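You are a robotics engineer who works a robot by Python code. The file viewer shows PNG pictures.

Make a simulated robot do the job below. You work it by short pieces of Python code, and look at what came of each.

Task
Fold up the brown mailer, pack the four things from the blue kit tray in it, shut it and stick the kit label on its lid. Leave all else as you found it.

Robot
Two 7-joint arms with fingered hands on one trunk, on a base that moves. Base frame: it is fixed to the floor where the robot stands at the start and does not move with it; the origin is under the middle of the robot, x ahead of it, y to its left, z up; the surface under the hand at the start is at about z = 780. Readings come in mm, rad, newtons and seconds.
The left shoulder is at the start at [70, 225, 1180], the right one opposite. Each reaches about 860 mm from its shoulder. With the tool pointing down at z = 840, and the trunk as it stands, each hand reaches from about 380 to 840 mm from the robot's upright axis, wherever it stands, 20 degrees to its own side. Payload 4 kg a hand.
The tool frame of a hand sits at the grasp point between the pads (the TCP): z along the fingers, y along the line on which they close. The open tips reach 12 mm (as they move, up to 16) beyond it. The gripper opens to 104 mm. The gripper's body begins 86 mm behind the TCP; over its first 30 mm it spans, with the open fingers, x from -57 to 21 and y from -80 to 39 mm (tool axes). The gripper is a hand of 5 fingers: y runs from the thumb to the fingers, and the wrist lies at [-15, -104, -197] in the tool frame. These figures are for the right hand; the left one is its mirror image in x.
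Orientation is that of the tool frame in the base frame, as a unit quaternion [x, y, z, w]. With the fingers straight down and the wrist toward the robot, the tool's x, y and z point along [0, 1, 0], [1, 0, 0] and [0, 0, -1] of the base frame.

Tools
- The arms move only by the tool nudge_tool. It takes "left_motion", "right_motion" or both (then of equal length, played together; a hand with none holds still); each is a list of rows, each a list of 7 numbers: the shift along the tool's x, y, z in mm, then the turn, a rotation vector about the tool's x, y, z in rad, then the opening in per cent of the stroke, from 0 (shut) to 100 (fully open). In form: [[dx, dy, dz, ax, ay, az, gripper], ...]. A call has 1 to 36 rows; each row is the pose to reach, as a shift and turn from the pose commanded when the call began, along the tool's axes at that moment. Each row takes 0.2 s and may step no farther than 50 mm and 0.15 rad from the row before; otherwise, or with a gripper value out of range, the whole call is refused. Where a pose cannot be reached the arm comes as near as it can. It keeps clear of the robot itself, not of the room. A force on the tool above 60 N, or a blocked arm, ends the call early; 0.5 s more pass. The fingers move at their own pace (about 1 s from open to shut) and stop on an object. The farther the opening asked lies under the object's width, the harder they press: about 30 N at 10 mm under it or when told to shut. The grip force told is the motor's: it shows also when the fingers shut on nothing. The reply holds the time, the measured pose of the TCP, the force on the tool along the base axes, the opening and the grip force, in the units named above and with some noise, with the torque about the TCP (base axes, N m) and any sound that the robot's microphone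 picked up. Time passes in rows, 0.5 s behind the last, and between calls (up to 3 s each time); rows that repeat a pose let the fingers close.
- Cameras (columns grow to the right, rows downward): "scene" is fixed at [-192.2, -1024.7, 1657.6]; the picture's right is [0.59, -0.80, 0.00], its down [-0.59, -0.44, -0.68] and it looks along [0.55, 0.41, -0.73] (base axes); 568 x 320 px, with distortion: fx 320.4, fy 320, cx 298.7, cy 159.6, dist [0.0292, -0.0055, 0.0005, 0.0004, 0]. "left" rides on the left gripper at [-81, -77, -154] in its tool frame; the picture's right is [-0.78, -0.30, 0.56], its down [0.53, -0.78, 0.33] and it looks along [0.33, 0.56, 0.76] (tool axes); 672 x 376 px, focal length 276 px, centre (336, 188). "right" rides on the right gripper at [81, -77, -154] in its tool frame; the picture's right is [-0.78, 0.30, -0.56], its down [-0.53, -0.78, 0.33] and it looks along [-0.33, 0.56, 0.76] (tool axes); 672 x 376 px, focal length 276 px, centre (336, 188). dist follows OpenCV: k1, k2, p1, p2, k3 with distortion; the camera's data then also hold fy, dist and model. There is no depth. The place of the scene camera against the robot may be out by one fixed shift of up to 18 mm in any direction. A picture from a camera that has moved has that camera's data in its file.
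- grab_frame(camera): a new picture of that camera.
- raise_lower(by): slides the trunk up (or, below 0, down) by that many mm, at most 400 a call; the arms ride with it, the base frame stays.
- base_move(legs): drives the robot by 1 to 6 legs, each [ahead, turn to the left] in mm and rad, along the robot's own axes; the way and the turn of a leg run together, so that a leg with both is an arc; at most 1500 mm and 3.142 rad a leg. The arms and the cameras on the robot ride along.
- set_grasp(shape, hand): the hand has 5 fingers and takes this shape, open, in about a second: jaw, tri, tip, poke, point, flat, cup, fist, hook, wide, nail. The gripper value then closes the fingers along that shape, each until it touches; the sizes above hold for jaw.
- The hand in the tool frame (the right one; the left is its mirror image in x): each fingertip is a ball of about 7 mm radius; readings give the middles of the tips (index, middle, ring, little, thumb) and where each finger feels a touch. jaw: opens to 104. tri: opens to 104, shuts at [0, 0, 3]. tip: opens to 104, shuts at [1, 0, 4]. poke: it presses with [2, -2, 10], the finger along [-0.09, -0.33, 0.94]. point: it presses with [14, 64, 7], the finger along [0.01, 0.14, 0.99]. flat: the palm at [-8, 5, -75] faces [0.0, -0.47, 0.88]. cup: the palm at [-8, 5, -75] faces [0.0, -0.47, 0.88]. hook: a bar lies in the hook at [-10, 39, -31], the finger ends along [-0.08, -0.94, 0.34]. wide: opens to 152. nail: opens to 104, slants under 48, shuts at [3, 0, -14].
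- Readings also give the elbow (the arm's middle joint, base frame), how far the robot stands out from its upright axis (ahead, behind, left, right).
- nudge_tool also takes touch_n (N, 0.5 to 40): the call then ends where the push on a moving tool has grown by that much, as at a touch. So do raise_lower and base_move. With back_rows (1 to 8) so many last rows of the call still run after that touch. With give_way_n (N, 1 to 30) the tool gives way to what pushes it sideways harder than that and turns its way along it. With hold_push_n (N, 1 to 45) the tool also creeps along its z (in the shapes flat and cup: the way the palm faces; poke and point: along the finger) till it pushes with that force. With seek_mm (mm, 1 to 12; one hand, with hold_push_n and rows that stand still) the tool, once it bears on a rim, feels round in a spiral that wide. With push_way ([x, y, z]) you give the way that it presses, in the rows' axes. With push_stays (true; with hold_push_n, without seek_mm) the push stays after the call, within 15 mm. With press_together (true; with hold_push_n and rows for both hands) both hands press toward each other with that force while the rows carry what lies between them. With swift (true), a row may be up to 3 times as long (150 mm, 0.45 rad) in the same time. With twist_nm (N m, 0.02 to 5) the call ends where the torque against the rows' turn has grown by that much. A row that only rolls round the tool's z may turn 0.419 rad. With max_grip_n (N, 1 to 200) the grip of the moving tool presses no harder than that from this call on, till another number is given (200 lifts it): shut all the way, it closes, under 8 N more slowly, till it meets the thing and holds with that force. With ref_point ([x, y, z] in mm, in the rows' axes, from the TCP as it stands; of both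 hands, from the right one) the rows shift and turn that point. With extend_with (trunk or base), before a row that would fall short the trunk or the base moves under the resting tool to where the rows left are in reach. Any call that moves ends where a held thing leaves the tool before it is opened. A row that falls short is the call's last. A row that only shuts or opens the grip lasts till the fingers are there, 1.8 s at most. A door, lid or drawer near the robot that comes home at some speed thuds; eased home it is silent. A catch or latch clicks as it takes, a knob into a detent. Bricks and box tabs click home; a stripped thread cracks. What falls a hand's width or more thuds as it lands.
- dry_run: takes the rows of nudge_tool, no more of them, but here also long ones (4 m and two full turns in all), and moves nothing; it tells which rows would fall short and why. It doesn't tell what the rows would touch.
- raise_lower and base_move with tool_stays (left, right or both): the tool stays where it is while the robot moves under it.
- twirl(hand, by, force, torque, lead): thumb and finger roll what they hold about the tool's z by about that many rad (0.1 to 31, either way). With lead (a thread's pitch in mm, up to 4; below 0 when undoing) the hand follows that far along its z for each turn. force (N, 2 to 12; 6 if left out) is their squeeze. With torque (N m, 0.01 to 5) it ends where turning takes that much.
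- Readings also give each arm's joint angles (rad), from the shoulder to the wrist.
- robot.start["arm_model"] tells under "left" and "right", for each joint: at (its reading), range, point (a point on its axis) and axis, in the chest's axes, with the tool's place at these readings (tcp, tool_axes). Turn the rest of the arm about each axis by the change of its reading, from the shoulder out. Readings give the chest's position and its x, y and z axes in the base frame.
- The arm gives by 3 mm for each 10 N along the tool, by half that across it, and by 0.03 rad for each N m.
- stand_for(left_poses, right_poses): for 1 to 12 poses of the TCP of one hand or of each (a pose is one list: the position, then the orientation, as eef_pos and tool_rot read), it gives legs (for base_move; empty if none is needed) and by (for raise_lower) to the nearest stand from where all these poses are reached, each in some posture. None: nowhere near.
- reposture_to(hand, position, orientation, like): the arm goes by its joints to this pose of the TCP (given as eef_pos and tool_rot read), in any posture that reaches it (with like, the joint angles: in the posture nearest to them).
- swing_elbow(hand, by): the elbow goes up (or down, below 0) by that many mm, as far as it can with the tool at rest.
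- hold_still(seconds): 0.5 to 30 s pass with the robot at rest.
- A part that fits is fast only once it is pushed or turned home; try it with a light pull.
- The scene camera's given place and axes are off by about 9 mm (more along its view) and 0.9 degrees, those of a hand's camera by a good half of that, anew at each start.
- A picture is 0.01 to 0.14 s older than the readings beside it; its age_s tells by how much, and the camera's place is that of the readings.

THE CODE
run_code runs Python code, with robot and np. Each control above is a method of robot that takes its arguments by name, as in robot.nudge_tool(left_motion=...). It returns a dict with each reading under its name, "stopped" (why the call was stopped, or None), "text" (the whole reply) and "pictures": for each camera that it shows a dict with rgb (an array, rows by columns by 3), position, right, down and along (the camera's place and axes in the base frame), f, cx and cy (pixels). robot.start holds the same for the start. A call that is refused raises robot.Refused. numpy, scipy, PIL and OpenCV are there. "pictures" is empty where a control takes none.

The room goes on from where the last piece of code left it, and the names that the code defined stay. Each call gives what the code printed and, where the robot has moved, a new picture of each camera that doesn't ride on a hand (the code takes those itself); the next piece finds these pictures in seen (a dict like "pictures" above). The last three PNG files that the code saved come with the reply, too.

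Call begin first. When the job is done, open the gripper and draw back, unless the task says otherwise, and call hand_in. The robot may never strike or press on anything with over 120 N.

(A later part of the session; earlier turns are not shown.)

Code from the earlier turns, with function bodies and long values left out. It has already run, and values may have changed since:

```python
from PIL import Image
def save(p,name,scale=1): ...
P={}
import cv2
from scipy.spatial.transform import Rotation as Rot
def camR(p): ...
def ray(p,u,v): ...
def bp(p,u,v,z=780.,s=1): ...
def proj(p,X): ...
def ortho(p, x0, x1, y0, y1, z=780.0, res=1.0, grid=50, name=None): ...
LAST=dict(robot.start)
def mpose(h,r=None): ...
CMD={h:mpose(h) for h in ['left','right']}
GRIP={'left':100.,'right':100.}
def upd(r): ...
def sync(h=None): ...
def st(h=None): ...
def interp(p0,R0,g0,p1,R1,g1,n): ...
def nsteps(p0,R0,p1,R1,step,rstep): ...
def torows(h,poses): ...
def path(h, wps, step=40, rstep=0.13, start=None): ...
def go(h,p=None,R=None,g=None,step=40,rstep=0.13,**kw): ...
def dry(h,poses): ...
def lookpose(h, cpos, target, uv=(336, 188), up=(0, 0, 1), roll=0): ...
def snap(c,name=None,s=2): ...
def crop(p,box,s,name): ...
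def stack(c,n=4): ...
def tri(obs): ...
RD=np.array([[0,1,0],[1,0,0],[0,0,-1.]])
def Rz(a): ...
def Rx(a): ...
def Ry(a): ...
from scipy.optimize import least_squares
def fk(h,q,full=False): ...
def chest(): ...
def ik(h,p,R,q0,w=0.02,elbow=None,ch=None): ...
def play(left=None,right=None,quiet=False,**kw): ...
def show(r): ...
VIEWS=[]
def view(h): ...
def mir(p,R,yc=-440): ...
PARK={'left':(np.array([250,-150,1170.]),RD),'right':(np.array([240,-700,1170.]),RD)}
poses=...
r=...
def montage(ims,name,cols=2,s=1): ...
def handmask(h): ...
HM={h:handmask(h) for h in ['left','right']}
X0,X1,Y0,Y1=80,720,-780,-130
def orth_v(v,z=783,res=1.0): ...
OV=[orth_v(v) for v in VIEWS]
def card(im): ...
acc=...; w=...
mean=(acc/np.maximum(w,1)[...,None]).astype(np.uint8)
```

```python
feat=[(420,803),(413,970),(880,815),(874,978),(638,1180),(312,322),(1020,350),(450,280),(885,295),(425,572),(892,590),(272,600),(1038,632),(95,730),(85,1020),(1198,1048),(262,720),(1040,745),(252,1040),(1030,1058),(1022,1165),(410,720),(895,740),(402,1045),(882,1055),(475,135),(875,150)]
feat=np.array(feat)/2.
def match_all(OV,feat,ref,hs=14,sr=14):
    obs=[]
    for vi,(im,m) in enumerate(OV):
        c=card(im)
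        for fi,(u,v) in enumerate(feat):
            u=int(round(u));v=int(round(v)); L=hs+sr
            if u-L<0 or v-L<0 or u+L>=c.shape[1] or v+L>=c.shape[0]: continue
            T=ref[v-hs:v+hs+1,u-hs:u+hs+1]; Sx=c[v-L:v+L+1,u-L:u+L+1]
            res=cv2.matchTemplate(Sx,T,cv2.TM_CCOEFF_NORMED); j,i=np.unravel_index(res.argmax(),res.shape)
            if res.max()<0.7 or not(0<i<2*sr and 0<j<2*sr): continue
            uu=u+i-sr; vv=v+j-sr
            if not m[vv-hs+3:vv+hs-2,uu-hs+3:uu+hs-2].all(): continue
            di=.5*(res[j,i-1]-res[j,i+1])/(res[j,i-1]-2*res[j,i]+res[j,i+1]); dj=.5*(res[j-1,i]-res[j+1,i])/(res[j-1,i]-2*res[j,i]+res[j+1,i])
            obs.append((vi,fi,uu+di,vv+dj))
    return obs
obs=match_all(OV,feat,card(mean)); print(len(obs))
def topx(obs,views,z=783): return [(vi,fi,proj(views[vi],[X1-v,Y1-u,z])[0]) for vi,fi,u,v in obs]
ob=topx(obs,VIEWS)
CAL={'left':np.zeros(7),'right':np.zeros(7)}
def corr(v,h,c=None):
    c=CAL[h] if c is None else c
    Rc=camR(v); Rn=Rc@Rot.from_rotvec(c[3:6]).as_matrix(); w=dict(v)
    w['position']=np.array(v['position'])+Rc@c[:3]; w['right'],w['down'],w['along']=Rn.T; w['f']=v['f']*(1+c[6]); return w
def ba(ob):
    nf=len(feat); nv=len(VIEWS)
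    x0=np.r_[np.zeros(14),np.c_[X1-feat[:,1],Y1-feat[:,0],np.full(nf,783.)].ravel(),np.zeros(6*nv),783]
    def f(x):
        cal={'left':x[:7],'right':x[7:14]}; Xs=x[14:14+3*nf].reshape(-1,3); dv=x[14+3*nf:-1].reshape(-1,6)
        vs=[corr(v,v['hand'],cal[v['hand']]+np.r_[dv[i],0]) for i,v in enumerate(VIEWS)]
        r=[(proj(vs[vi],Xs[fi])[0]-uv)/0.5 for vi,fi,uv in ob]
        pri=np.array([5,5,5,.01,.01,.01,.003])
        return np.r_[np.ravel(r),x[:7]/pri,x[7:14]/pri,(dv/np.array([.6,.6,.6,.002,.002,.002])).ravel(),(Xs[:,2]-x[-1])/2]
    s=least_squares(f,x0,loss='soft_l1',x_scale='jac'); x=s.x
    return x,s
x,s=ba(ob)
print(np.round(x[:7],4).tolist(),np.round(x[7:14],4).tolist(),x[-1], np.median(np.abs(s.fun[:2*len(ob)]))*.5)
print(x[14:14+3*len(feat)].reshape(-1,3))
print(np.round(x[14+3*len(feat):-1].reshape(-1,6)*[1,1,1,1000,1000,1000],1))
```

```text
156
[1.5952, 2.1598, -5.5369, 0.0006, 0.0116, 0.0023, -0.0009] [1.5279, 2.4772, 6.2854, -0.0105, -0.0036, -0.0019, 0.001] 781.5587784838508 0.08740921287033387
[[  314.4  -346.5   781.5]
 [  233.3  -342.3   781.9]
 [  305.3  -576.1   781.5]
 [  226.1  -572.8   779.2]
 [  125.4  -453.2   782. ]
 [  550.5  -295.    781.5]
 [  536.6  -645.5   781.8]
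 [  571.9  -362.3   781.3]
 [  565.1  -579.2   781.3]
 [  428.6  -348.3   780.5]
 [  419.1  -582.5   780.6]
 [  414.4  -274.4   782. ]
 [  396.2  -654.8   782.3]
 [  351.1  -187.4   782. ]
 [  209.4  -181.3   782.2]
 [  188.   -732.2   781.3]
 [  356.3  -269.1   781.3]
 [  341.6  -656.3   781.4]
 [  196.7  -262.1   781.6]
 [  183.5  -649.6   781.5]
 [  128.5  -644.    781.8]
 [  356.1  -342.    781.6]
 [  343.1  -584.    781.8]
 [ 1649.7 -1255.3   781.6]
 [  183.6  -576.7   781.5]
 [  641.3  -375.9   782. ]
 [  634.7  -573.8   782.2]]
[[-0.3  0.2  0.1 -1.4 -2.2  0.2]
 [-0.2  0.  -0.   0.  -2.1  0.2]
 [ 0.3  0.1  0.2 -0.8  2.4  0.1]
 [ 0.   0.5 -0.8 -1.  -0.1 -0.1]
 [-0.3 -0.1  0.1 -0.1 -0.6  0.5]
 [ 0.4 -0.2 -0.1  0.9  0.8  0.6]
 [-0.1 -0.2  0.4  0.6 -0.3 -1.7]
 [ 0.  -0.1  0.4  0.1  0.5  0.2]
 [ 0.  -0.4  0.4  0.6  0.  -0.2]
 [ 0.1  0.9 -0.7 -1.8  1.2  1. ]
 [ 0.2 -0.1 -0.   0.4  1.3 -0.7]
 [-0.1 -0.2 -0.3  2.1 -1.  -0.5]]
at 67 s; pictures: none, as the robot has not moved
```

```python
CAL={'left':x[:7].copy(),'right':x[7:14].copy()}
dv=x[14+3*len(feat):-1].reshape(-1,6)
VC=[corr(v,v['hand'],CAL[v['hand']]+np.r_[dv[i],0]) for i,v in enumerate(VIEWS)]
def snap(c,name=None,s=2,n=1):
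    p=stack(c,n) if n>1 else robot.grab_frame(camera=c)['pictures'][c]
    if c in CAL: p=corr(p,c)
    p['hand']=c; P[c]=p
    if name is not False: save(p,(name or c)+'.png',s if c!='scene' else 2.5)
    return p
# box frame: origin at middle of the base
sl=x[14:26].reshape(4,3); O=sl.mean(0); d=(sl[0]+sl[1]-sl[2]-sl[3]); yaw=np.arctan2(-d[0],d[1]); print(O,np.degrees(yaw))
def warp(v,O,ex,ey,u0,u1,v0,v1,res):
    us=np.arange(u0,u1,res);vs=np.arange(v1,v0,-res);UU,VV=np.meshgrid(us,vs)
    X=O+UU.reshape(-1,1)*ex+VV.reshape(-1,1)*ey
    uv=proj(v,X).astype(np.float32); uv[((X-v['position'])@v['along'])<10]=-100
    mx,my=uv[:,0].reshape(UU.shape),uv[:,1].reshape(UU.shape)
    im=cv2.remap(v['rgb'],mx,my,cv2.INTER_CUBIC)
    hm=255-HM[v['hand']] if v.get('hand') in HM else np.full(v['rgb'].shape[:2],255,np.uint8)
    m=cv2.remap(hm,mx,my,cv2.INTER_LINEAR)>250
    dist=np.linalg.norm(X-v['position'],axis=1).reshape(UU.shape)
    return im,m,dist
Rb=Rz(yaw); O[2]=782.5
acc=0;w=0
for v in VC:
    im,m,dist=warp(v,O,-Rb[:,1],Rb[:,0],-300,300,-170,400,0.5); ww=m/(dist/300)**4; acc=acc+im*ww[...,None]; w=w+ww
mean=np.ascontiguousarray((acc/np.maximum(w,1e-6)[...,None]).astype(np.uint8))
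BLANK=mean.copy()
Image.fromarray(mean).save('o1.png')
g=mean.astype(float).sum(2)
from scipy.signal import find_peaks
from scipy.ndimage import gaussian_filter1d as g1
def prof_u(v0,v1):
    a=g[int((400-v1)*2):int((400-v0)*2)].mean(0); a=g1(a,2)-g1(a,14); pk,_=find_peaks(-a,height=5); return [(p/2-300,round(-a[p])) for p in pk]
def prof_v(u0,u1):
    a=g[:,int((u0+300)*2):int((u1+300)*2)].mean(1); a=g1(a,2)-g1(a,14); pk,_=find_peaks(-a,height=5); return [(400-p/2,round(-a[p])) for p in pk]
print(prof_u(-15,15)); print(prof_u(95,130)); print(prof_u(-130,-95)); print(prof_u(230,260)); print(prof_v(30,80))
c=card(mean)>0.15
def ext_u(v): r=np.where(c[int((400-v)*2)])[0]; return r.min()/2-300,r.max()/2-300
def ext_v(u): r=np.where(c[:,int((u+300)*2)])[0]; return 400-r.max()/2,400-r.min()/2
print([(v,ext_u(v)) for v in (0,40,110,-110,240,330)]); print([(u,ext_v(u)) for u in (0,50,150,250)])
```

```text
[ 269.8 -459.5  781. ] -2.0198591084943036
[(np.float64(-278.0), 34), (np.float64(-245.5), 6), (np.float64(-203.0), 21), (np.float64(-196.0), 25), (np.float64(-173.5), 5), (np.float64(-142.5), 7), (np.float64(-121.0), 28), (np.float64(-95.0), 7), (np.float64(-79.5), 6), (np.float64(-56.5), 6), (np.float64(-41.5), 6), (np.float64(-33.5), 5), (np.float64(-11.0), 6), (np.float64(-3.5), 6), (np.float64(4.5), 6), (np.float64(12.5), 6), (np.float64(20.0), 7), (np.float64(27.5), 5), (np.float64(35.5), 6), (np.float64(51.0), 5), (np.float64(58.0), 10), (np.float64(73.5), 5), (np.float64(96.5), 6), (np.float64(103.5), 8), (np.float64(120.0), 35), (np.float64(141.0), 6), (np.float64(148.5), 8), (np.float64(195.0), 25), (np.float64(202.0), 28), (np.float64(221.5), 7), (np.float64(244.5), 5), (np.float64(277.0), 51)]
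[(np.float64(-290.0), 57), (np.float64(-192.5), 44), (np.float64(-169.5), 7), (np.float64(-117.5), 31), (np.float64(-95.0), 5), (np.float64(-87.5), 5), (np.float64(-80.0), 6), (np.float64(-72.5), 5), (np.float64(-49.0), 7), (np.float64(-41.5), 7), (np.float64(-34.0), 5), (np.float64(-18.5), 6), (np.float64(5.0), 6), (np.float64(20.0), 5), (np.float64(35.5), 8), (np.float64(43.0), 7), (np.float64(89.0), 5), (np.float64(104.0), 5), (np.float64(117.5), 29), (np.float64(141.0), 6), (np.float64(149.0), 6), (np.float64(156.0), 6), (np.float64(164.0), 6), (np.float64(193.0), 51), (np.float64(201.5), 10), (np.float64(286.5), 83)]
[(np.float64(-290.5), 13), (np.float64(-193.5), 27), (np.float64(-161.0), 6), (np.float64(-118.5), 24), (np.float64(-98.0), 6), (np.float64(-90.5), 6), (np.float64(-67.5), 6), (np.float64(-29.5), 9), (np.float64(-21.5), 7), (np.float64(-14.0), 7), (np.float64(-6.0), 13), (np.float64(32.0), 5), (np.float64(55.5), 5), (np.float64(70.5), 6), (np.float64(78.0), 6), (np.float64(86.0), 7), (np.float64(93.5), 5), (np.float64(116.0), 30), (np.float64(144.5), 5), (np.float64(167.5), 5), (np.float64(175.0), 5), (np.float64(191.5), 45)]
[(np.float64(-242.5), 67), (np.float64(-176.5), 51), (np.float64(-109.0), 28), (np.float64(-88.0), 6), (np.float64(-80.5), 6), (np.float64(-57.5), 6), (np.float64(-50.0), 8), (np.float64(-42.5), 5), (np.float64(-19.0), 6), (np.float64(-11.5), 9), (np.float64(-4.0), 5), (np.float64(11.5), 7), (np.float64(57.5), 6), (np.float64(65.0), 6), (np.float64(80.5), 6), (np.float64(88.0), 5), (np.float64(110.5), 35), (np.float64(140.5), 5), (np.float64(178.5), 47)]
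[(np.float64(376.0), 43), (np.float64(303.0), 31), (np.float64(152.0), 32), (np.float64(77.0), 32), (np.float64(-78.5), 28), (np.float64(-130.0), 7), (np.float64(-154.5), 32)]
[(0, (np.float64(-276.0), np.float64(275.5))), (40, (np.float64(-278.5), np.float64(278.5))), (110, (np.float64(-190.5), np.float64(191.5))), (-110, (np.float64(-191.5), np.float64(190.0))), (240, (np.float64(-175.0), np.float64(176.5))), (330, (np.float64(-104.0), np.float64(106.5)))]
[(0, (np.float64(-142.5), np.float64(374.0))), (50, (np.float64(-153.0), np.float64(374.0))), (150, (np.float64(-149.0), np.float64(283.5))), (250, (np.float64(-74.5), np.float64(71.5)))]
at 67 s; pictures: o1.png
```

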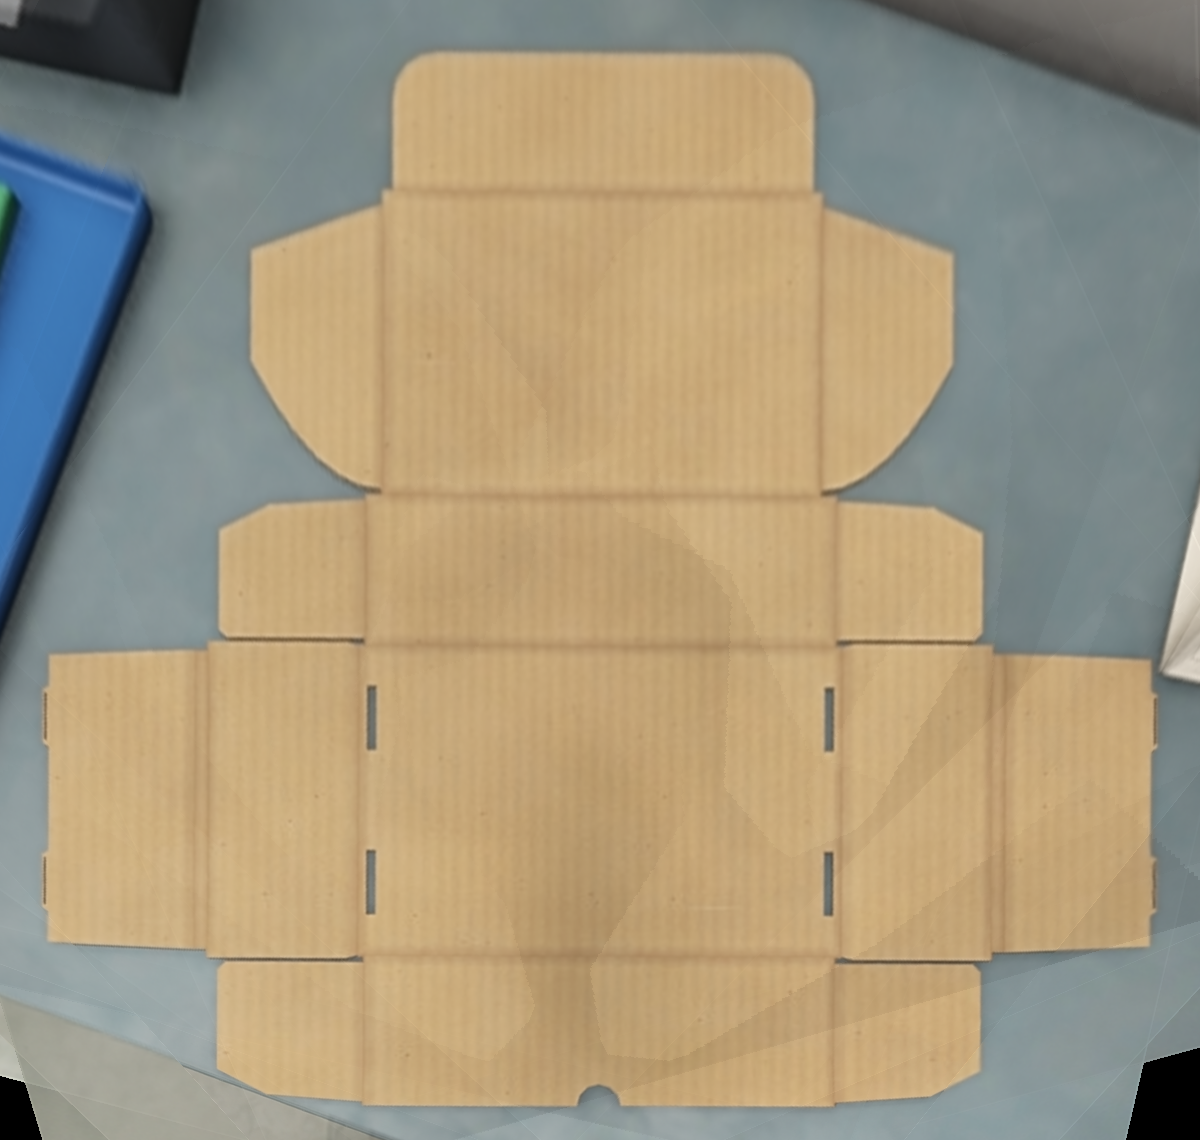

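```python
BOX={'O':np.array([O[0],O[1],780.]),'R':Rz(yaw)}
def shape(h,s):
    r=upd(robot.set_grasp(shape=s,hand=h)); show(r); GRIP[h]=100.; return r
def grip(h,g,**kw):
    p,R=CMD[h]; return play(**{h:[(p,R,g)]},**kw)
TIPS={}
for s in ['nail','tip','tri','poke','point','flat','cup','hook','wide','jaw']:
    shape('right',s)
    for g in ([100,70,45,30,15,0] if s in('nail','jaw','wide') else [100,50,0]):
        grip('right',g); TIPS[s,g]=np.array(LAST['right_fingertips']); print(s,g,LAST['right_opening'],TIPS[s,g].round(0).astype(int).tolist())
grip('right',100)
```

```text
nail 100 97.7 [[0, 58, 2], [-10, -4, -48], [-25, -8, -55], [-36, -9, -62], [0, -60, 2]]
nail 70 72.2 [[0, 40, 4], [-9, -4, -48], [-25, -7, -56], [-38, -8, -62], [0, -43, 3]]
nail 45 46.7 [[1, 30, -14], [-9, -4, -48], [-25, -7, -55], [-36, -8, -62], [1, -32, -14]]
nail 30 30.6 [[2, 21, -14], [-9, -4, -48], [-25, -8, -56], [-36, -8, -62], [0, -23, -15]]
nail 15 15.4 [[2, 13, -14], [-9, -4, -48], [-25, -8, -56], [-36, -8, -62], [3, -15, -16]]
nail 0 0.0 [[4, 4, -13], [-9, -3, -48], [-25, -7, -55], [-38, -8, -62], [2, -6, -15]]
tip 100 94.6 [[0, 54, 4], [-10, -2, -47], [-25, -8, -56], [-36, -7, -62], [0, -60, 1]]
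tip 50 52.0 [[-1, 33, 4], [-9, -4, -48], [-26, -7, -55], [-36, -8, -61], [0, -34, 3]]
tip 0 0.2 [[2, 5, 3], [-9, -4, -48], [-26, -7, -55], [-36, -8, -61], [0, -9, 4]]
tri 100 103.9 [[9, 60, 3], [-9, 59, 4], [-25, -8, -55], [-35, -8, -62], [0, -60, 2]]
tri 50 51.2 [[9, 32, 5], [-10, 33, 4], [-25, -8, -55], [-38, -8, -61], [1, -34, 2]]
tri 0 0.1 [[8, 2, 3], [-8, 2, 3], [-25, -7, -56], [-35, -8, -64], [0, -4, 1]]
poke 100 0.1 [[2, 2, 3], [-9, -4, -47], [-24, -9, -55], [-38, -9, -62], [8, -3, -41]]
poke 50 0.1 [[2, 0, 5], [-9, -4, -47], [-24, -9, -55], [-38, -9, -62], [8, -3, -41]]
poke 0 0.1 [[2, 0, 5], [-9, -4, -47], [-24, -9, -55], [-38, -9, -62], [8, -3, -41]]
point 100 96.4 [[13, 62, -1], [-10, -7, -57], [-25, -10, -62], [-37, -10, -67], [18, 31, -26]]
point 50 96.4 [[13, 62, -1], [-10, -7, -57], [-25, -10, -62], [-37, -10, -67], [18, 31, -26]]
point 0 96.4 [[13, 62, -1], [-10, -7, -57], [-25, -10, -62], [-37, -10, -67], [18, 31, -26]]
flat 100 96.4 [[12, 97, -24], [-11, 106, -19], [-33, 97, -23], [-55, 75, -36], [41, 56, -45]]
flat 50 96.4 [[12, 97, -24], [-11, 106, -19], [-33, 98, -24], [-56, 76, -36], [40, 57, -46]]
flat 0 96.4 [[12, 97, -24], [-11, 106, -19], [-33, 98, -24], [-56, 76, -36], [40, 57, -46]]
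cup 100 59.3 [[19, 98, -26], [-11, 109, -23], [-39, 100, -29], [-64, 77, -40], [53, 40, -34]]
cup 50 33.1 [[17, 84, -13], [-10, 94, -7], [-36, 86, -12], [-61, 64, -27], [53, 41, -35]]
cup 0 0.0 [[19, 95, -25], [-11, 23, 5], [-29, 23, 0], [-48, 11, -18], [53, 40, -36]]
hook 100 40.0 [[9, 33, -16], [-12, 37, -10], [-29, 32, -16], [-47, 21, -30], [49, 48, -41]]
hook 50 20.2 [[6, 11, -33], [-10, 13, -28], [-27, 8, -34], [-45, 4, -46], [50, 48, -42]]
hook 0 1.6 [[7, 3, -54], [-10, 4, -52], [-27, 0, -55], [-45, -2, -60], [43, 50, -42]]
wide 100 151.5 [[5, 83, -14], [-11, 83, -13], [-27, 83, -18], [-46, 78, -38], [0, -84, -16]]
wide 70 105.1 [[5, 59, 2], [-11, 60, 4], [-27, 61, 0], [-43, 58, -20], [0, -60, 1]]
wide 45 71.2 [[6, 41, 4], [-11, 41, 4], [-27, 41, 0], [-41, 40, -12], [0, -42, 2]]
wide 30 44.6 [[6, 29, 5], [-11, 30, 4], [-27, 30, 0], [-42, 32, -11], [1, -31, 3]]
wide 15 21.9 [[5, 18, 3], [-11, 19, 4], [-28, 18, 0], [-43, 21, -11], [0, -19, 3]]
wide 0 0.0 [[7, 4, 5], [-11, 4, 3], [-27, 4, 0], [-44, 5, -12], [-1, -3, 3]]
jaw 100 99.9 [[7, 55, 4], [-11, 59, 3], [-28, 60, -1], [-43, 56, -18], [0, -59, 2]]
jaw 70 71.7 [[6, 43, 4], [-11, 42, 4], [-27, 43, 0], [-43, 46, -14], [0, -44, 3]]
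jaw 45 46.4 [[6, 30, 4], [-11, 31, 4], [-27, 31, 0], [-42, 33, -12], [-1, -31, 3]]
jaw 30 31.3 [[6, 22, 5], [-10, 23, 4], [-28, 23, 0], [-43, 25, -12], [0, -22, 2]]
jaw 15 13.1 [[6, 13, 4], [-12, 14, 4], [-26, 15, 0], [-44, 17, -12], [1, -11, 2]]
jaw 0 0.0 [[7, 4, 5], [-11, 3, 3], [-27, 3, -1], [-43, 5, -12], [0, -2, 2]]
at 147 s; pictures: scene
```

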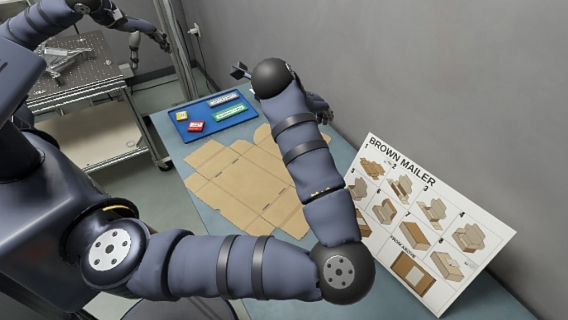

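```python
shape('right','nail')
go('right',[260,-520,1000],RD,44)
for cp in [[230,-340,1080.],[200,-330,1060.]]:
  for roll in [0,0.4,-0.4]:
    p,R=lookpose('left',np.array(cp),[260,-520,1030],uv=(480,170),roll=roll)
    print(cp,roll,p,R[:,2].round(2).tolist(),dry('left',[(p,R,100)])[:300])
```

```text
[230, -340, 1080.0] 0 [ 338.6 -470.   993.2] [-0.02, -0.79, -0.61] every row is in reach
left fingertips at the last pose, as now bent (base frame): [[370.0, -502.0, 1030.0], [384.0, -497.0, 1021.0], [398.0, -489.0, 1016.0], [408.0, -467.0, 1018.0], [302.0, -442.0, 955.0]]
[230, -340, 1080.0] 0.4 [ 350.8 -477.8 1028.8] [0.14, -0.76, -0.64] every row is in reach
left fingertips at the last pose, as now bent (base frame): [[363.0, -515.0, 1071.0], [380.0, -511.0, 1069.0], [395.0, -504.0, 1070.0], [406.0, -483.0, 1078.0], [334.0, -444.0, 982.0]]
[230, -340, 1080.0] -0.4 [ 313.3 -466.2  964.4] [-0.15, -0.84, -0.53] every row is in reach
left fingertips at the last pose, as now bent (base frame): [[360.0, -493.0, 988.0], [369.0, -487.0, 975.0], [379.0, -477.0, 964.0], [387.0, -454.0, 961.0], [263.0, -445.0, 942.0]]
[200, -330, 1060.0] 0 [ 328.5 -452.2  991. ] [0.11, -0.85, -0.52] every row is in reach
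left fingertips at the last pose, as now bent (base frame): [[363.0, -476.0, 1032.0], [376.0, -470.0, 1023.0], [389.0, -460.0, 1017.0], [396.0, -436.0, 1017.0], [290.0, -434.0, 949.0]]
[200, -330, 1060.0] 0.4 [ 340.4 -454.2 1027.5] [0.27, -0.8, -0.54] every row is in reach
left fingertips at the last pose, as now bent (base frame): [[356.0, -484.0, 1074.0], [372.0, -479.0, 1072.0], [387.0, -469.0, 1072.0], [394.0, -446.0, 1078.0], [321.0, -429.0, 977.0]]
[200, -330, 1060.0] -0.4 [ 303.9 -455.3  961.5] [-0.01, -0.9, -0.43] every row is in reach
left fingertips at the last pose, as now bent (base frame): [[353.0, -472.0, 989.0], [361.0, -467.0, 975.0], [370.0, -457.0, 964.0], [375.0, -434.0, 959.0], [252.0, -444.0, 936.0]]
at 150 s; pictures: scene
```

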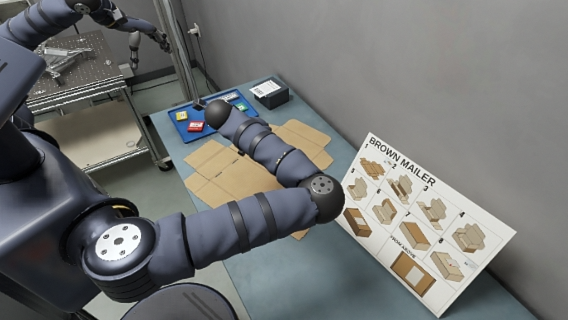

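```python
p,R=lookpose('left',np.array([235,-325,1040.]),[260,-520,1020],uv=(480,170),roll=0)
print(p)
r=go('left',p,R); st()
ims=[]
def side(v,h='right',name=None):
    p,R=mpose(h)
    im,m,_=warp(v,p,R[:,1],-R[:,2],-130,110,-40,170,0.4)
    im=np.ascontiguousarray(im)
    for a in range(-120,110,20):
        c=int((a+130)/.4); cv2.line(im,(c,0),(c,im.shape[0]),(255,255,0) if a==0 else (150,150,150),1); cv2.putText(im,str(a),(c+2,12),0,.4,(255,255,0),1)
    for a in range(-20,170,20):
        c=int((170-a)/.4); cv2.line(im,(0,c),(im.shape[1],c),(255,255,0) if a==0 else (150,150,150),1); cv2.putText(im,str(-a),(2,c-2),0,.4,(255,255,0),1)
    return (255*(im/255.)**0.7).astype(np.uint8)
v=snap('left',n=2); ims.append(side(v))
grip('right',0); v=snap('left',False,n=2); ims.append(side(v))
shape('right','poke'); v=snap('left',False,n=2); ims.append(side(v))
shape('right','jaw');grip('right',60); v=snap('left',False,n=2); ims.append(side(v))
montage(ims,'m1.png')
```

```text
[ 340.2 -471.2  978.5]
left p [ 340.3 -470.9  977. ] err [ 0.1  0.3 -1.5] rerr 0.005 F [-1.1, -0.6, 0.8] op 103.7 gf 0.1
right p [ 261.7 -517.5  997.9] err [ 1.7  2.5 -2.1] rerr 0.002 F [0.0, -0.1, 0.2] op 45.7 gf 0.1
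at 160 s; pictures: scene, left.png, m1.png
```

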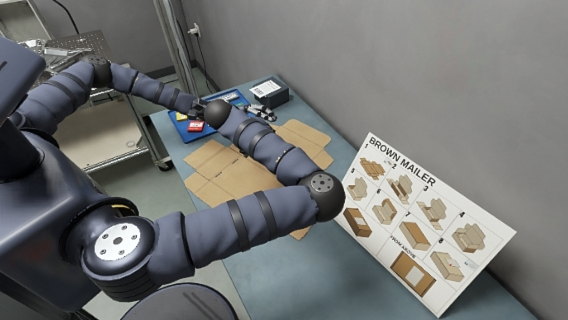

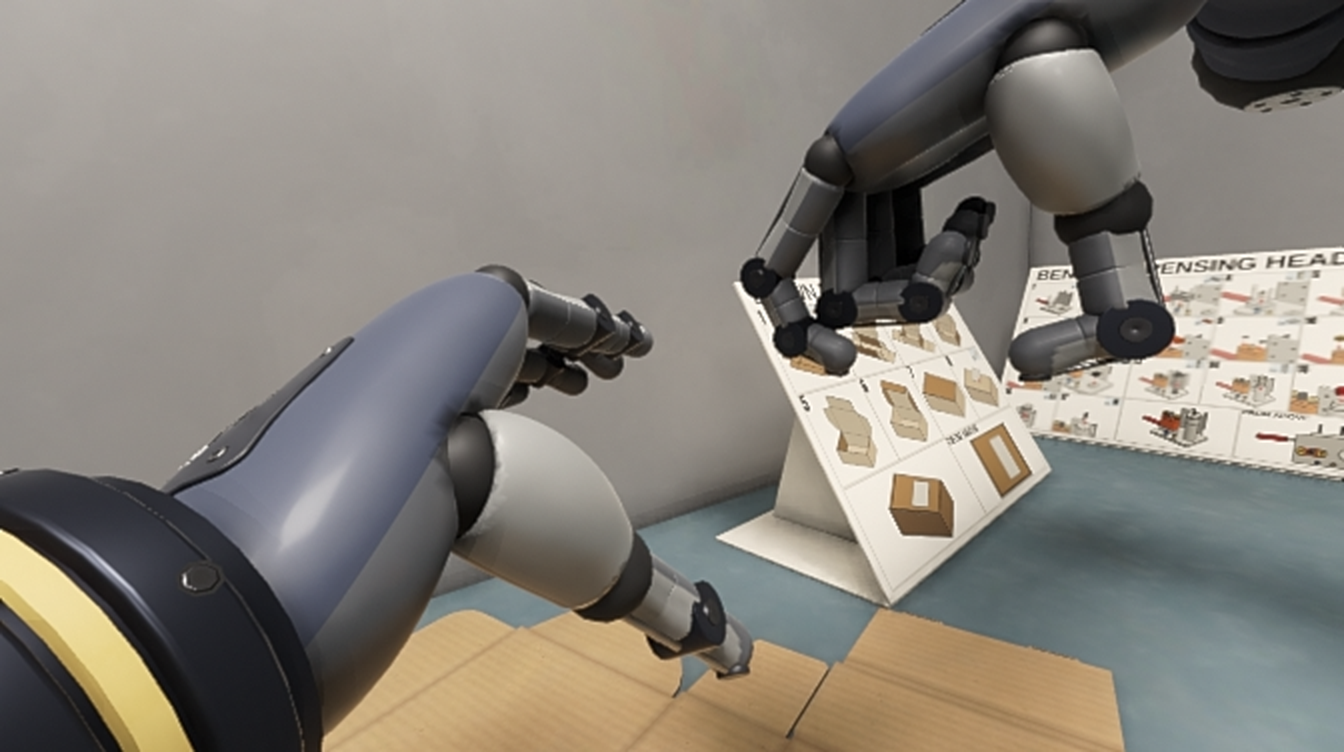

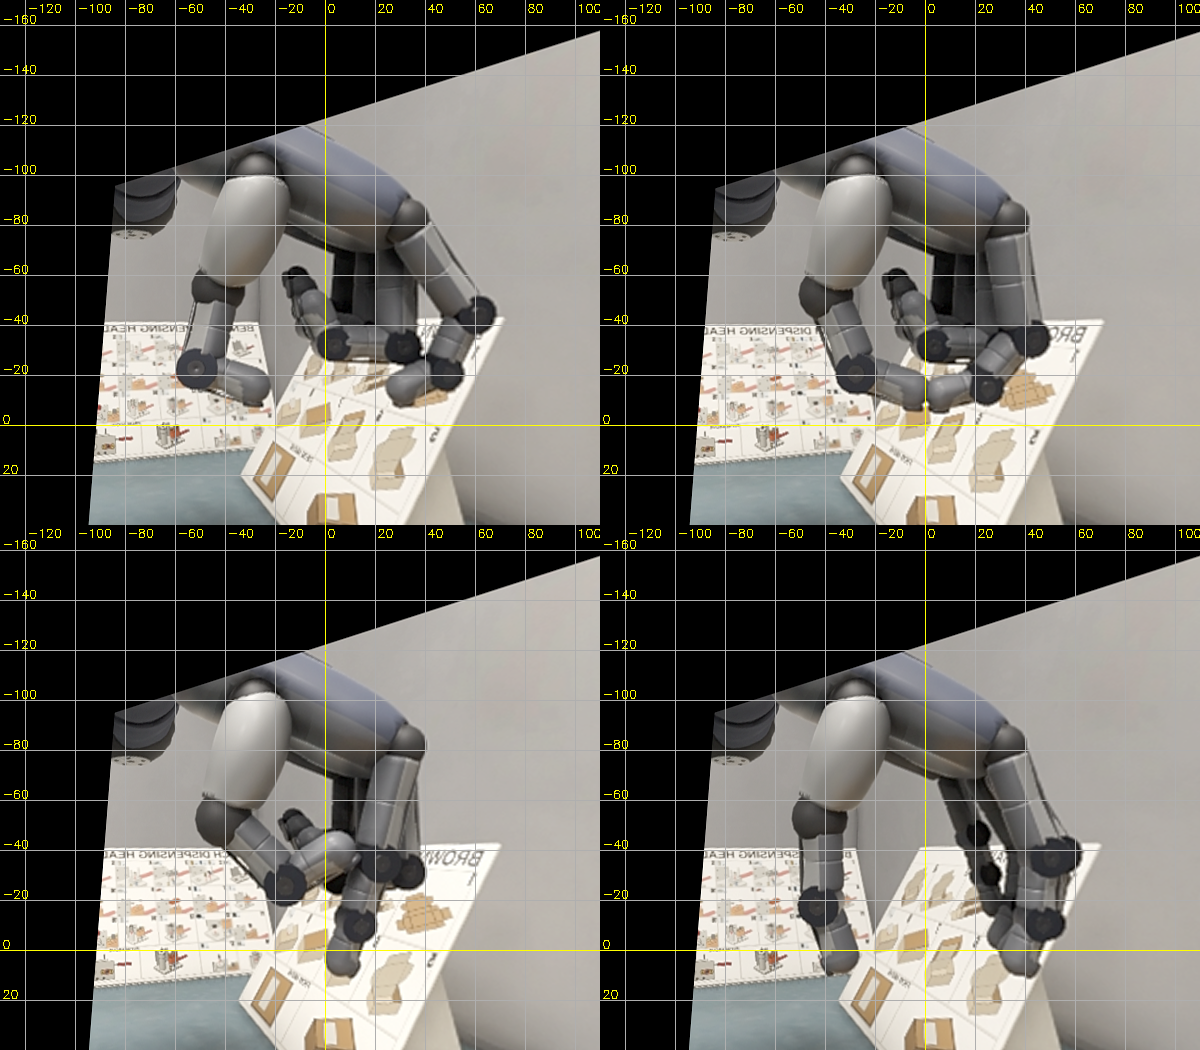

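```python
def Bp(X,Y,Z): return BOX['O']+BOX['R']@np.array([X,Y,Z],float)
def toB(p): return BOX['R'].T@(np.array(p,float)-BOX['O'])
def BR(yaw=0,tilt=0,roll=0): return BOX['R']@Rz(yaw)@RD@Rx(tilt)@Ry(roll)
def at(pt,R,off): return np.array(pt,float)-R@np.array(off,float)   # TCP so that tool point off is at pt
def tips(h):
    p,R=mpose(h); return np.array([toB(p+R@np.array(t)) for t in LAST[h+'_fingertips']])
def still(s=0.5): return upd(robot.hold_still(seconds=s))
def touch(h,d,n=3,step=3,**kw):
    p,R=CMD[h]; return play(**{h:path(h,[(p+np.array(d,float),R,None)],step=step)},touch_n=n,**kw)
go('left',[280,-300,1000],BR(-1.3,-0.2))
go('right',[200,-640,1000],BR(0,0))
shape('left','poke')
POKE={'right':np.array([2,0,4.]),'left':np.array([-2,0,4.])}
print(LAST['left_fingertips'])
RL=BR(-1.35,-0.2)
go('left',at(Bp(-15,85,25),RL,POKE['left']),RL); st('left')
r=touch('left',[0,0,-25],n=3,step=2); still(); st('left'); print(tips('left')[0])
```

```text
>> left hand out of reach, approached as far as the arm can: row 7 (row 7: joint 3, 5 at its end (1 is at the shoulder); short by 14.0 mm and 0.07 rad)
STOPPED None
[[-2.9, 5.0, 4.8], [9.2, -3.2, -45.3], [25.2, -7.0, -49.5], [39.5, -8.6, -54.6], [-11.1, 1.1, -38.9]]
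left p [ 258.3 -375.1  806.7] err [-1.3 -2.3 -2.2] rerr 0.006 F [-0.2, -0.4, 0.3] op 0.0 gf 0.1
>> stopped in row 11 (left hand): the force on the tool changed by as much as was asked; the commanded pose now lies on the row's line, as far along as the tool got
STOPPED stopped in row 11 (left hand): the force on the tool changed by as much as was asked; the commanded pose now lies on the row's line, as far along as the tool got
left p [ 258.  -373.1  792.6] err [-1.5  0.5  0.7] rerr 0.000 F [0.2, 0.6, 0.4] op 0.0 gf 0.1
[-16.2  84.2  10.3]
at 170 s; pictures: scene
```

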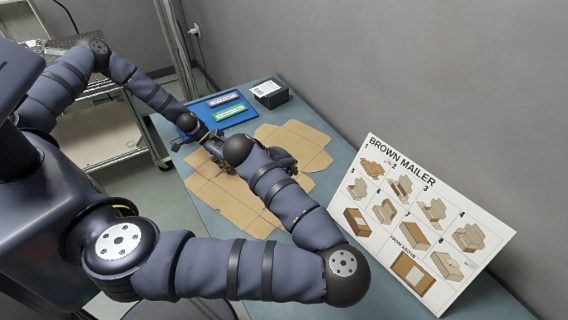

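```python
def jj(): 
    for h in ['left','right']: print(h,LAST[h+'_joint angles'],'elbow',LAST[h+'_elbow'])
jj(); print(LAST['chest position']); print(still()['text'])
for yw in [0,0.4]:
    R=BR(yw,-0.1)
    print(dry('right',[(Bp(-125,-50,5),R,44)])[:400])
snap('right');snap('left')
```

```text
left [1.686, 0.525, -2.492, 1.648, -2.634, -0.255, -2.244] elbow [133.0, -64.6, 1202.5]
right [1.52, 1.058, -1.466, 2.398, -2.175, 1.487, -1.782] elbow [-4.3, -941.5, 1176.0]
[-237.0, -435.2, 1184.4]
time_s: 170.9
left_eef_pos: [258.0, -373.0, 792.6]
left_tool_rot: [0.991, 0.092, 0.011, 0.097]
left_contact_force: [-0.2, -0.1, 1.3]
left_mean force: [0.25, -0.45, 0.25]
left_torque: [-0.03, 0.01, 0.0]
left_opening: 0.0
left_gripper_force: 0.0
left_shape: poke
left_fingertips: [[-1.8, 0.9, 2.5], [9.5, -2.7, -46.8], [24.8, -6.5, -54.9], [36.6, -8.9, -61.8], [-5.5, -2.4, -40.8]]
left_touch: [[-5.0, 4.3, 10.8], -, -, -, -]
left_joint angles: [1.686, 0.525, -2.492, 1.648, -2.634, -0.255, -2.244]
left_elbow: [133.0, -64.6, 1202.5]
right_eef_pos: [202.0, -638.7, 999.8]
right_tool_rot: [0.721, 0.693, 0.001, 0.0]
right_contact_force: [0.5, -0.2, 0.0]
right_mean force: [-0.03, 0.46, 0.1]
right_torque: [-0.03, 0.03, -0.02]
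right_opening: 61.0
right_gripper_force: 0.1
right_shape: jaw
right_fingertips: [[5.6, 37.6, 4.5], [-11.0, 39.0, 4.0], [-26.6, 38.6, 0.9], [-42.9, 41.1, -11.9], [-0.6, -38.2, 2.8]]
right_joint angles: [1.52, 1.058, -1.466, 2.398, -2.175, 1.487, -1.782]
right_elbow: [-4.3, -941.5, 1176.0]
trunk travel left (down, up): [-679.0, 261.0]
robot x, y, heading: [-237.1, -435.7, -0.026]
stands out: [557.0, 270.0, 460.0, 568.0]
chest position: [-237.0, -435.2, 1184.4]
chest axes: [[0.9997, -0.0264, -0.0001], [0.0264, 0.9997, 0.0001], [0.0001, -0.0001, 1.0]]
every row is in reach
right fingertips at the last pose, as now bent (base frame): [[184.0, -498.0, 784.0], [185.0, -516.0, 784.0], [184.0, -531.0, 787.0], [184.0, -547.0, 800.0], [108.0, -502.0, 777.0]]
right hand would fall short: row 1 (row 1: joint 5 at its end (1 is at the shoulder); short by 65.0 mm and 0.105 rad; another posture of the arm reaches the last pose; with extend_with the robot looks for a place from which the rows are in reach)
right fingertips at the last pose, as now bent (base frame): [[180.0, -484.0, 784.0], [187.0, -499.0, 784.0], [192.0, -515.0, 787.0], [198.0, -529.0, 800
at 171 s; pictures: scene, right.png, left.png
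```

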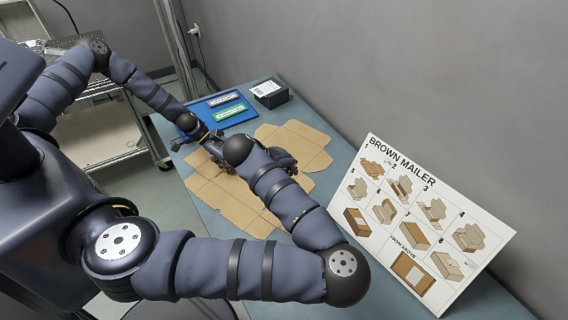

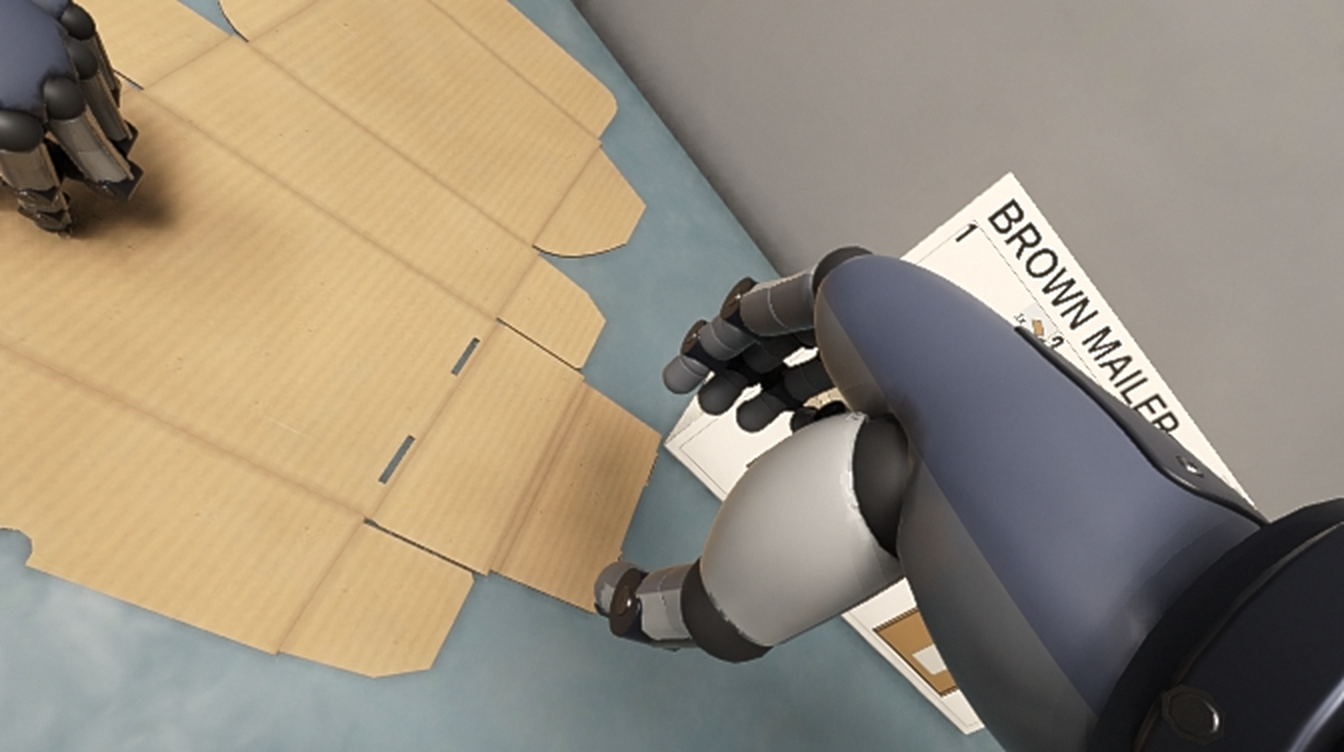

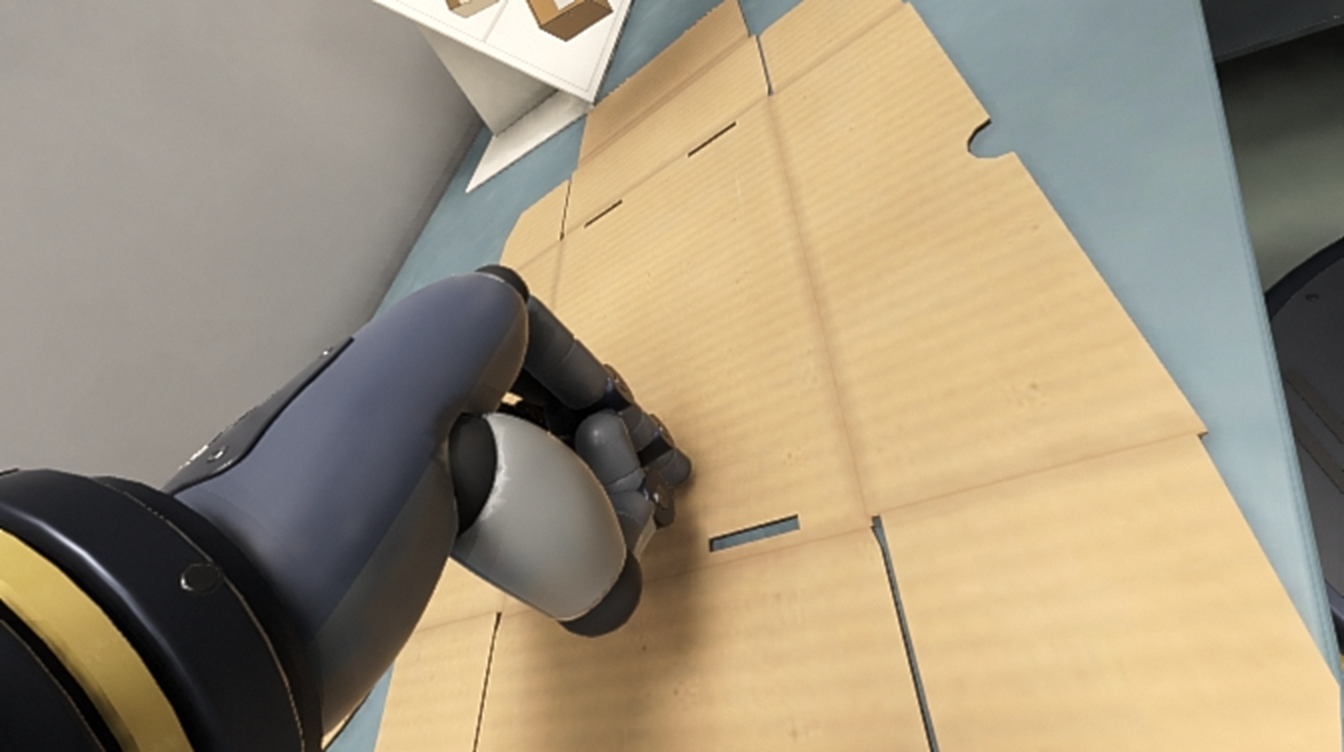

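```python
go('left',CMD['left'][0]+[0,0,100]); 
go('left',[250,-250,1050],BR(-0.9,-0.1))
go('right',[220,-640,1150],BR(0,0)); jj()
def repost(h,p,R,like):
    q,e,er,pts=ik(h,p,R,like); print('ik',q.round(2).tolist(),e,er,pts[3])
    try:
        r=upd(robot.reposture_to(hand=h,position=list(map(float,p)),orientation=list(map(float,Rot.from_matrix(R).as_quat())),like=list(map(float,q)))); show(r)
        CMD[h]=(np.array(p,float),R.copy())
        if r['stopped'] or np.linalg.norm(mpose(h)[0]-p)>4: sync(h)
    except robot.Refused as e: print('refused',e)
    st(h)
QN=[1.5,0.9,-1.4,2.1,1.1,-1.5,1.2]
repost('left',np.array([250,-220,1120.]),BR(-0.3,0),QN)
repost('right',np.array([250,-620,1150.]),BR(0.3,0),QN)
jj()
```

```text
>> left hand out of reach, approached as far as the arm can: row 1 (row 1: joint 3, 5 at its end (1 is at the shoulder); short by 19.0 mm and 0.035 rad)
STOPPED None
left [2.011, 0.588, -2.56, 1.843, -2.854, -0.262, -1.862] elbow [105.0, -42.3, 1287.3]
right [1.794, 0.946, -1.248, 2.18, -1.791, 1.693, -1.951] elbow [21.4, -921.1, 1238.6]
ik [1.64, 1.12, -1.19, 2.12, 1.41, -1.43, 0.7] 0.00010862006030196981 9.503512677401215e-07 [   4.1   74.9 1204.8]
left p [ 250.8 -219.1 1120.1] err [0.8 0.9 0.1] rerr 0.003 F [-0.1, 0.3, -0.7] op 0.0 gf 0.0
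ik [1.71, 0.93, -1.19, 2.06, 1.4, -1.53, 0.83] 7.964578320732899e-05 6.923187735416043e-07 [  28.4 -918.5 1224.5]
right p [ 250.  -619.8 1150.9] err [0.  0.2 0.9] rerr 0.005 F [0.3, 0.3, 0.3] op 61.0 gf 0.0
left [1.6, 1.121, -1.148, 2.133, 1.4, -1.452, 0.702] elbow [7.2, 76.5, 1198.0]
right [1.682, 0.918, -1.155, 2.063, 1.379, -1.555, 0.833] elbow [29.5, -918.0, 1218.3]
at 186 s; pictures: scene
```

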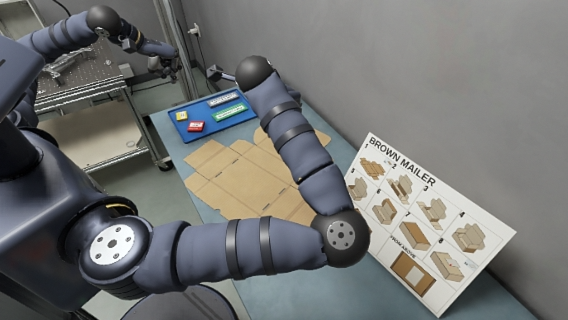

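```python
def hold(h,n=10,**kw):
    p,R=CMD[h]; r=play(**{h:[(p,R,GRIP[h])]*5},hold_push_n=n,push_stays=True,**kw); return r
RL=BR(-1.35,-0.2)
play(left=path('left',[(at(Bp(-15,85,120),RL,POKE['left']),RL,None),(at(Bp(-15,85,14),RL,POKE['left']),RL,None)]))
hold('left',10); st('left')
shape('right','nail')
TN=np.array([0,-24.5,-7.5]); IN=np.array([0,26,-7.5])
RR=BR(0,-0.12)
play(right=path('right',[(at(Bp(-162,-50,120),RR,TN),RR,44),(at(Bp(-162,-50,12),RR,TN),RR,44)])); st('right'); jj()
r=touch('right',[0,0,-18],n=2.5,step=2); still(); st('right'); print(tips('right'),LAST.get('right_touch'))
p,R=mpose('right'); print(toB(p+R@TN))
snap('left');snap('right')
```

```text
left p [ 259.8 -375.   793.5] err [0. 0. 0.] rerr 0.000 F [-1.9, 0.4, 10.7] op 0.0 gf 0.1
right p [ 131.4 -504.3  790.1] err [0.1 0.3 2.6] rerr 0.002 F [-1.0, 0.3, -0.5] op 45.0 gf 0.1
left [0.915, 0.757, -1.333, 1.642, 1.67, -0.679, -0.81] elbow [48.4, -3.5, 1030.7]
right [1.042, 0.51, -1.925, 2.251, 0.094, -1.689, 1.897] elbow [74.3, -812.2, 1027.2]
>> stopped in row 7 (right hand): the force on the tool changed by as much as was asked; the commanded pose now lies on the row's line, as far along as the tool got
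STOPPED stopped in row 7 (right hand): the force on the tool changed by as much as was asked; the commanded pose now lies on the row's line, as far along as the tool got
right p [ 131.4 -505.   777.4] err [-0.1 -0.1  0. ] rerr 0.000 F [0.1, -0.6, 0.6] op 45.7 gf 0.1
[[-107.6  -49.9   14.6]
 [-145.7  -59.2   44.3]
 [-150.1  -75.1   50.6]
 [-152.6  -86.5   57.2]
 [-169.2  -49.     8.3]] None
[-161.9  -50.4    1.9]
at 197 s; pictures: scene, left.png, right.png
```

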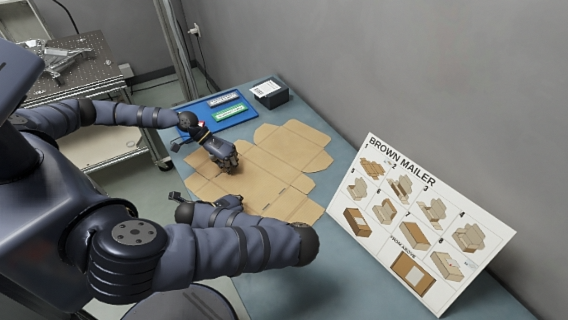

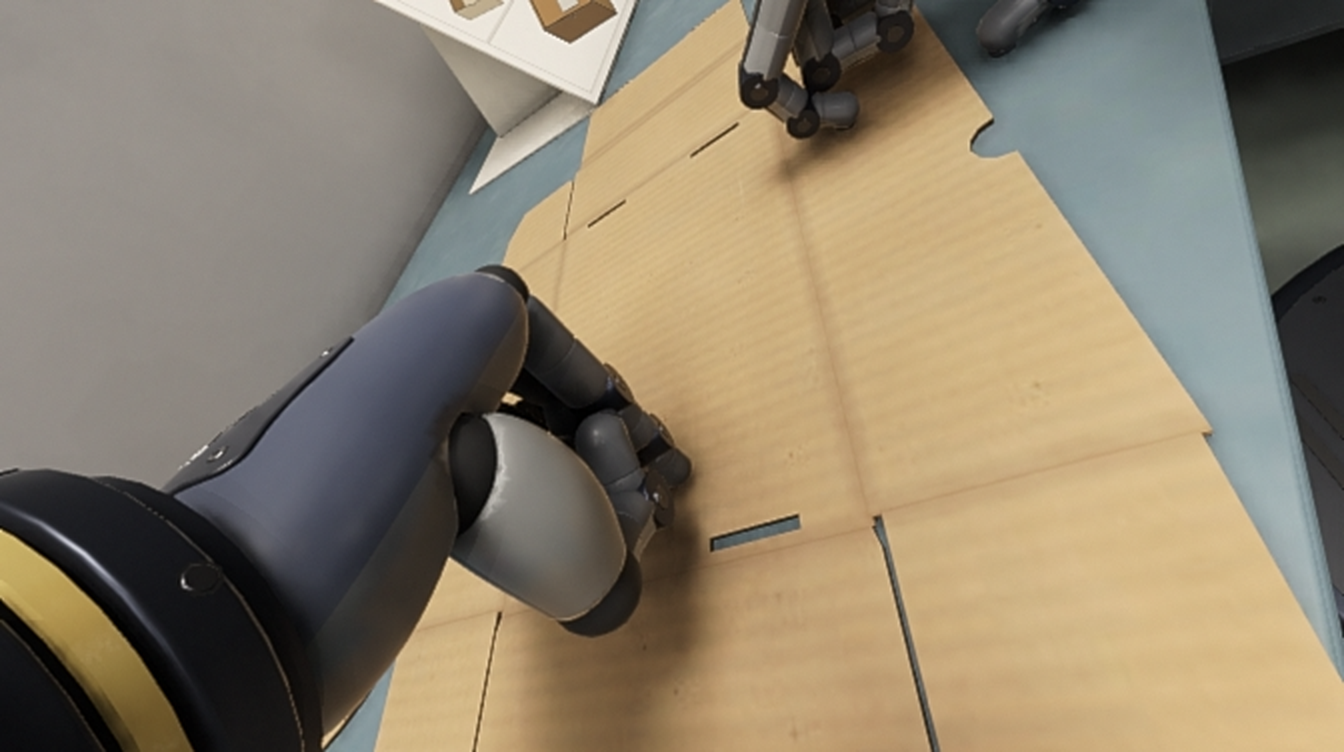

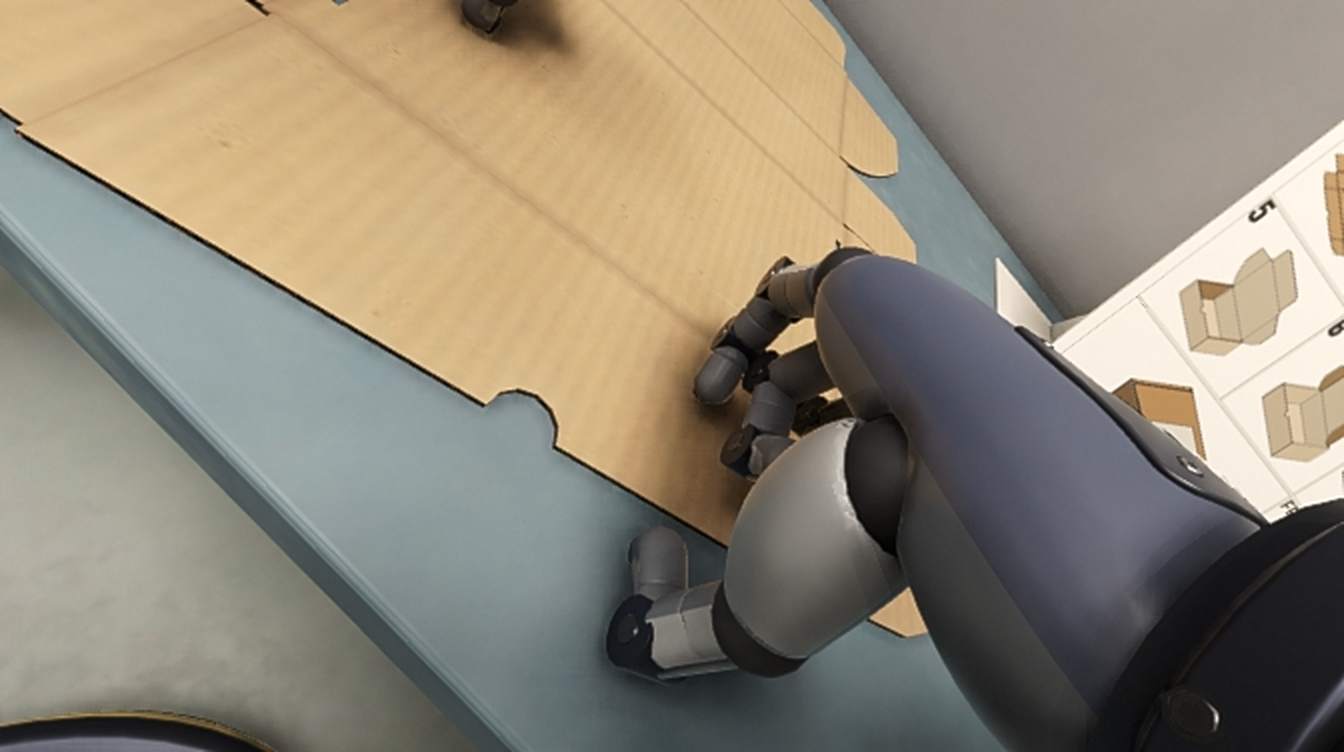

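```python
def F(h): return BOX['R'].T@np.array(LAST.get(h+'_mean force') or LAST[h+'_contact_force'])
def rep(h,off=None):
    p,R=mpose(h); print(h,'pt',toB(p+R@(np.zeros(3) if off is None else off)),'F',F(h),'touch',LAST.get(h+'_touch'))
def upd(r):
    for k in list(LAST):
        if k.endswith('_touch') or k.endswith('mean force'): del LAST[k]
    for k,v in r.items():
        if k not in('pictures',): LAST[k]=v
    return r
def dB(*d): return BOX['R']@np.array(d,float)
p,R=CMD['right']
r=play(right=[(p,R,44)]*3+path('right',[(p+dB(13,0,0),R,44)],step=2),hold_push_n=3); rep('right',TN); rep('left')
a=snap('right',False)
p,R=CMD['right']
r=play(right=path('right',[(p+dB(2,0,12),R,44)],step=3)); still(); rep('right',TN); rep('left')
b=snap('right',False)
montage([a['rgb'][150:376,150:450],b['rgb'][150:376,150:450]],'m1.png',s=2.5)
snap('left')
```

```text
right pt [-150.7  -50.2    0.1] F [-3.6 -0.4  5. ] touch [None, None, None, None, [-3.2, -29.9, -6.9]]
left pt [-12.9  86.4  12.7] F [-0.5  1.6  9.6] touch [[-4.7, 3.8, 10.5], None, None, None, None]
right pt [-147.5  -50.6   12.1] F [ 0.3 -0.2  0.2] touch None
left pt [-11.5  85.4  12.3] F [ 1.1 -1.8  8.8] touch [[-5.4, 3.1, 9.6], None, None, None, None]
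at 202 s; pictures: scene, m1.png, left.png
```

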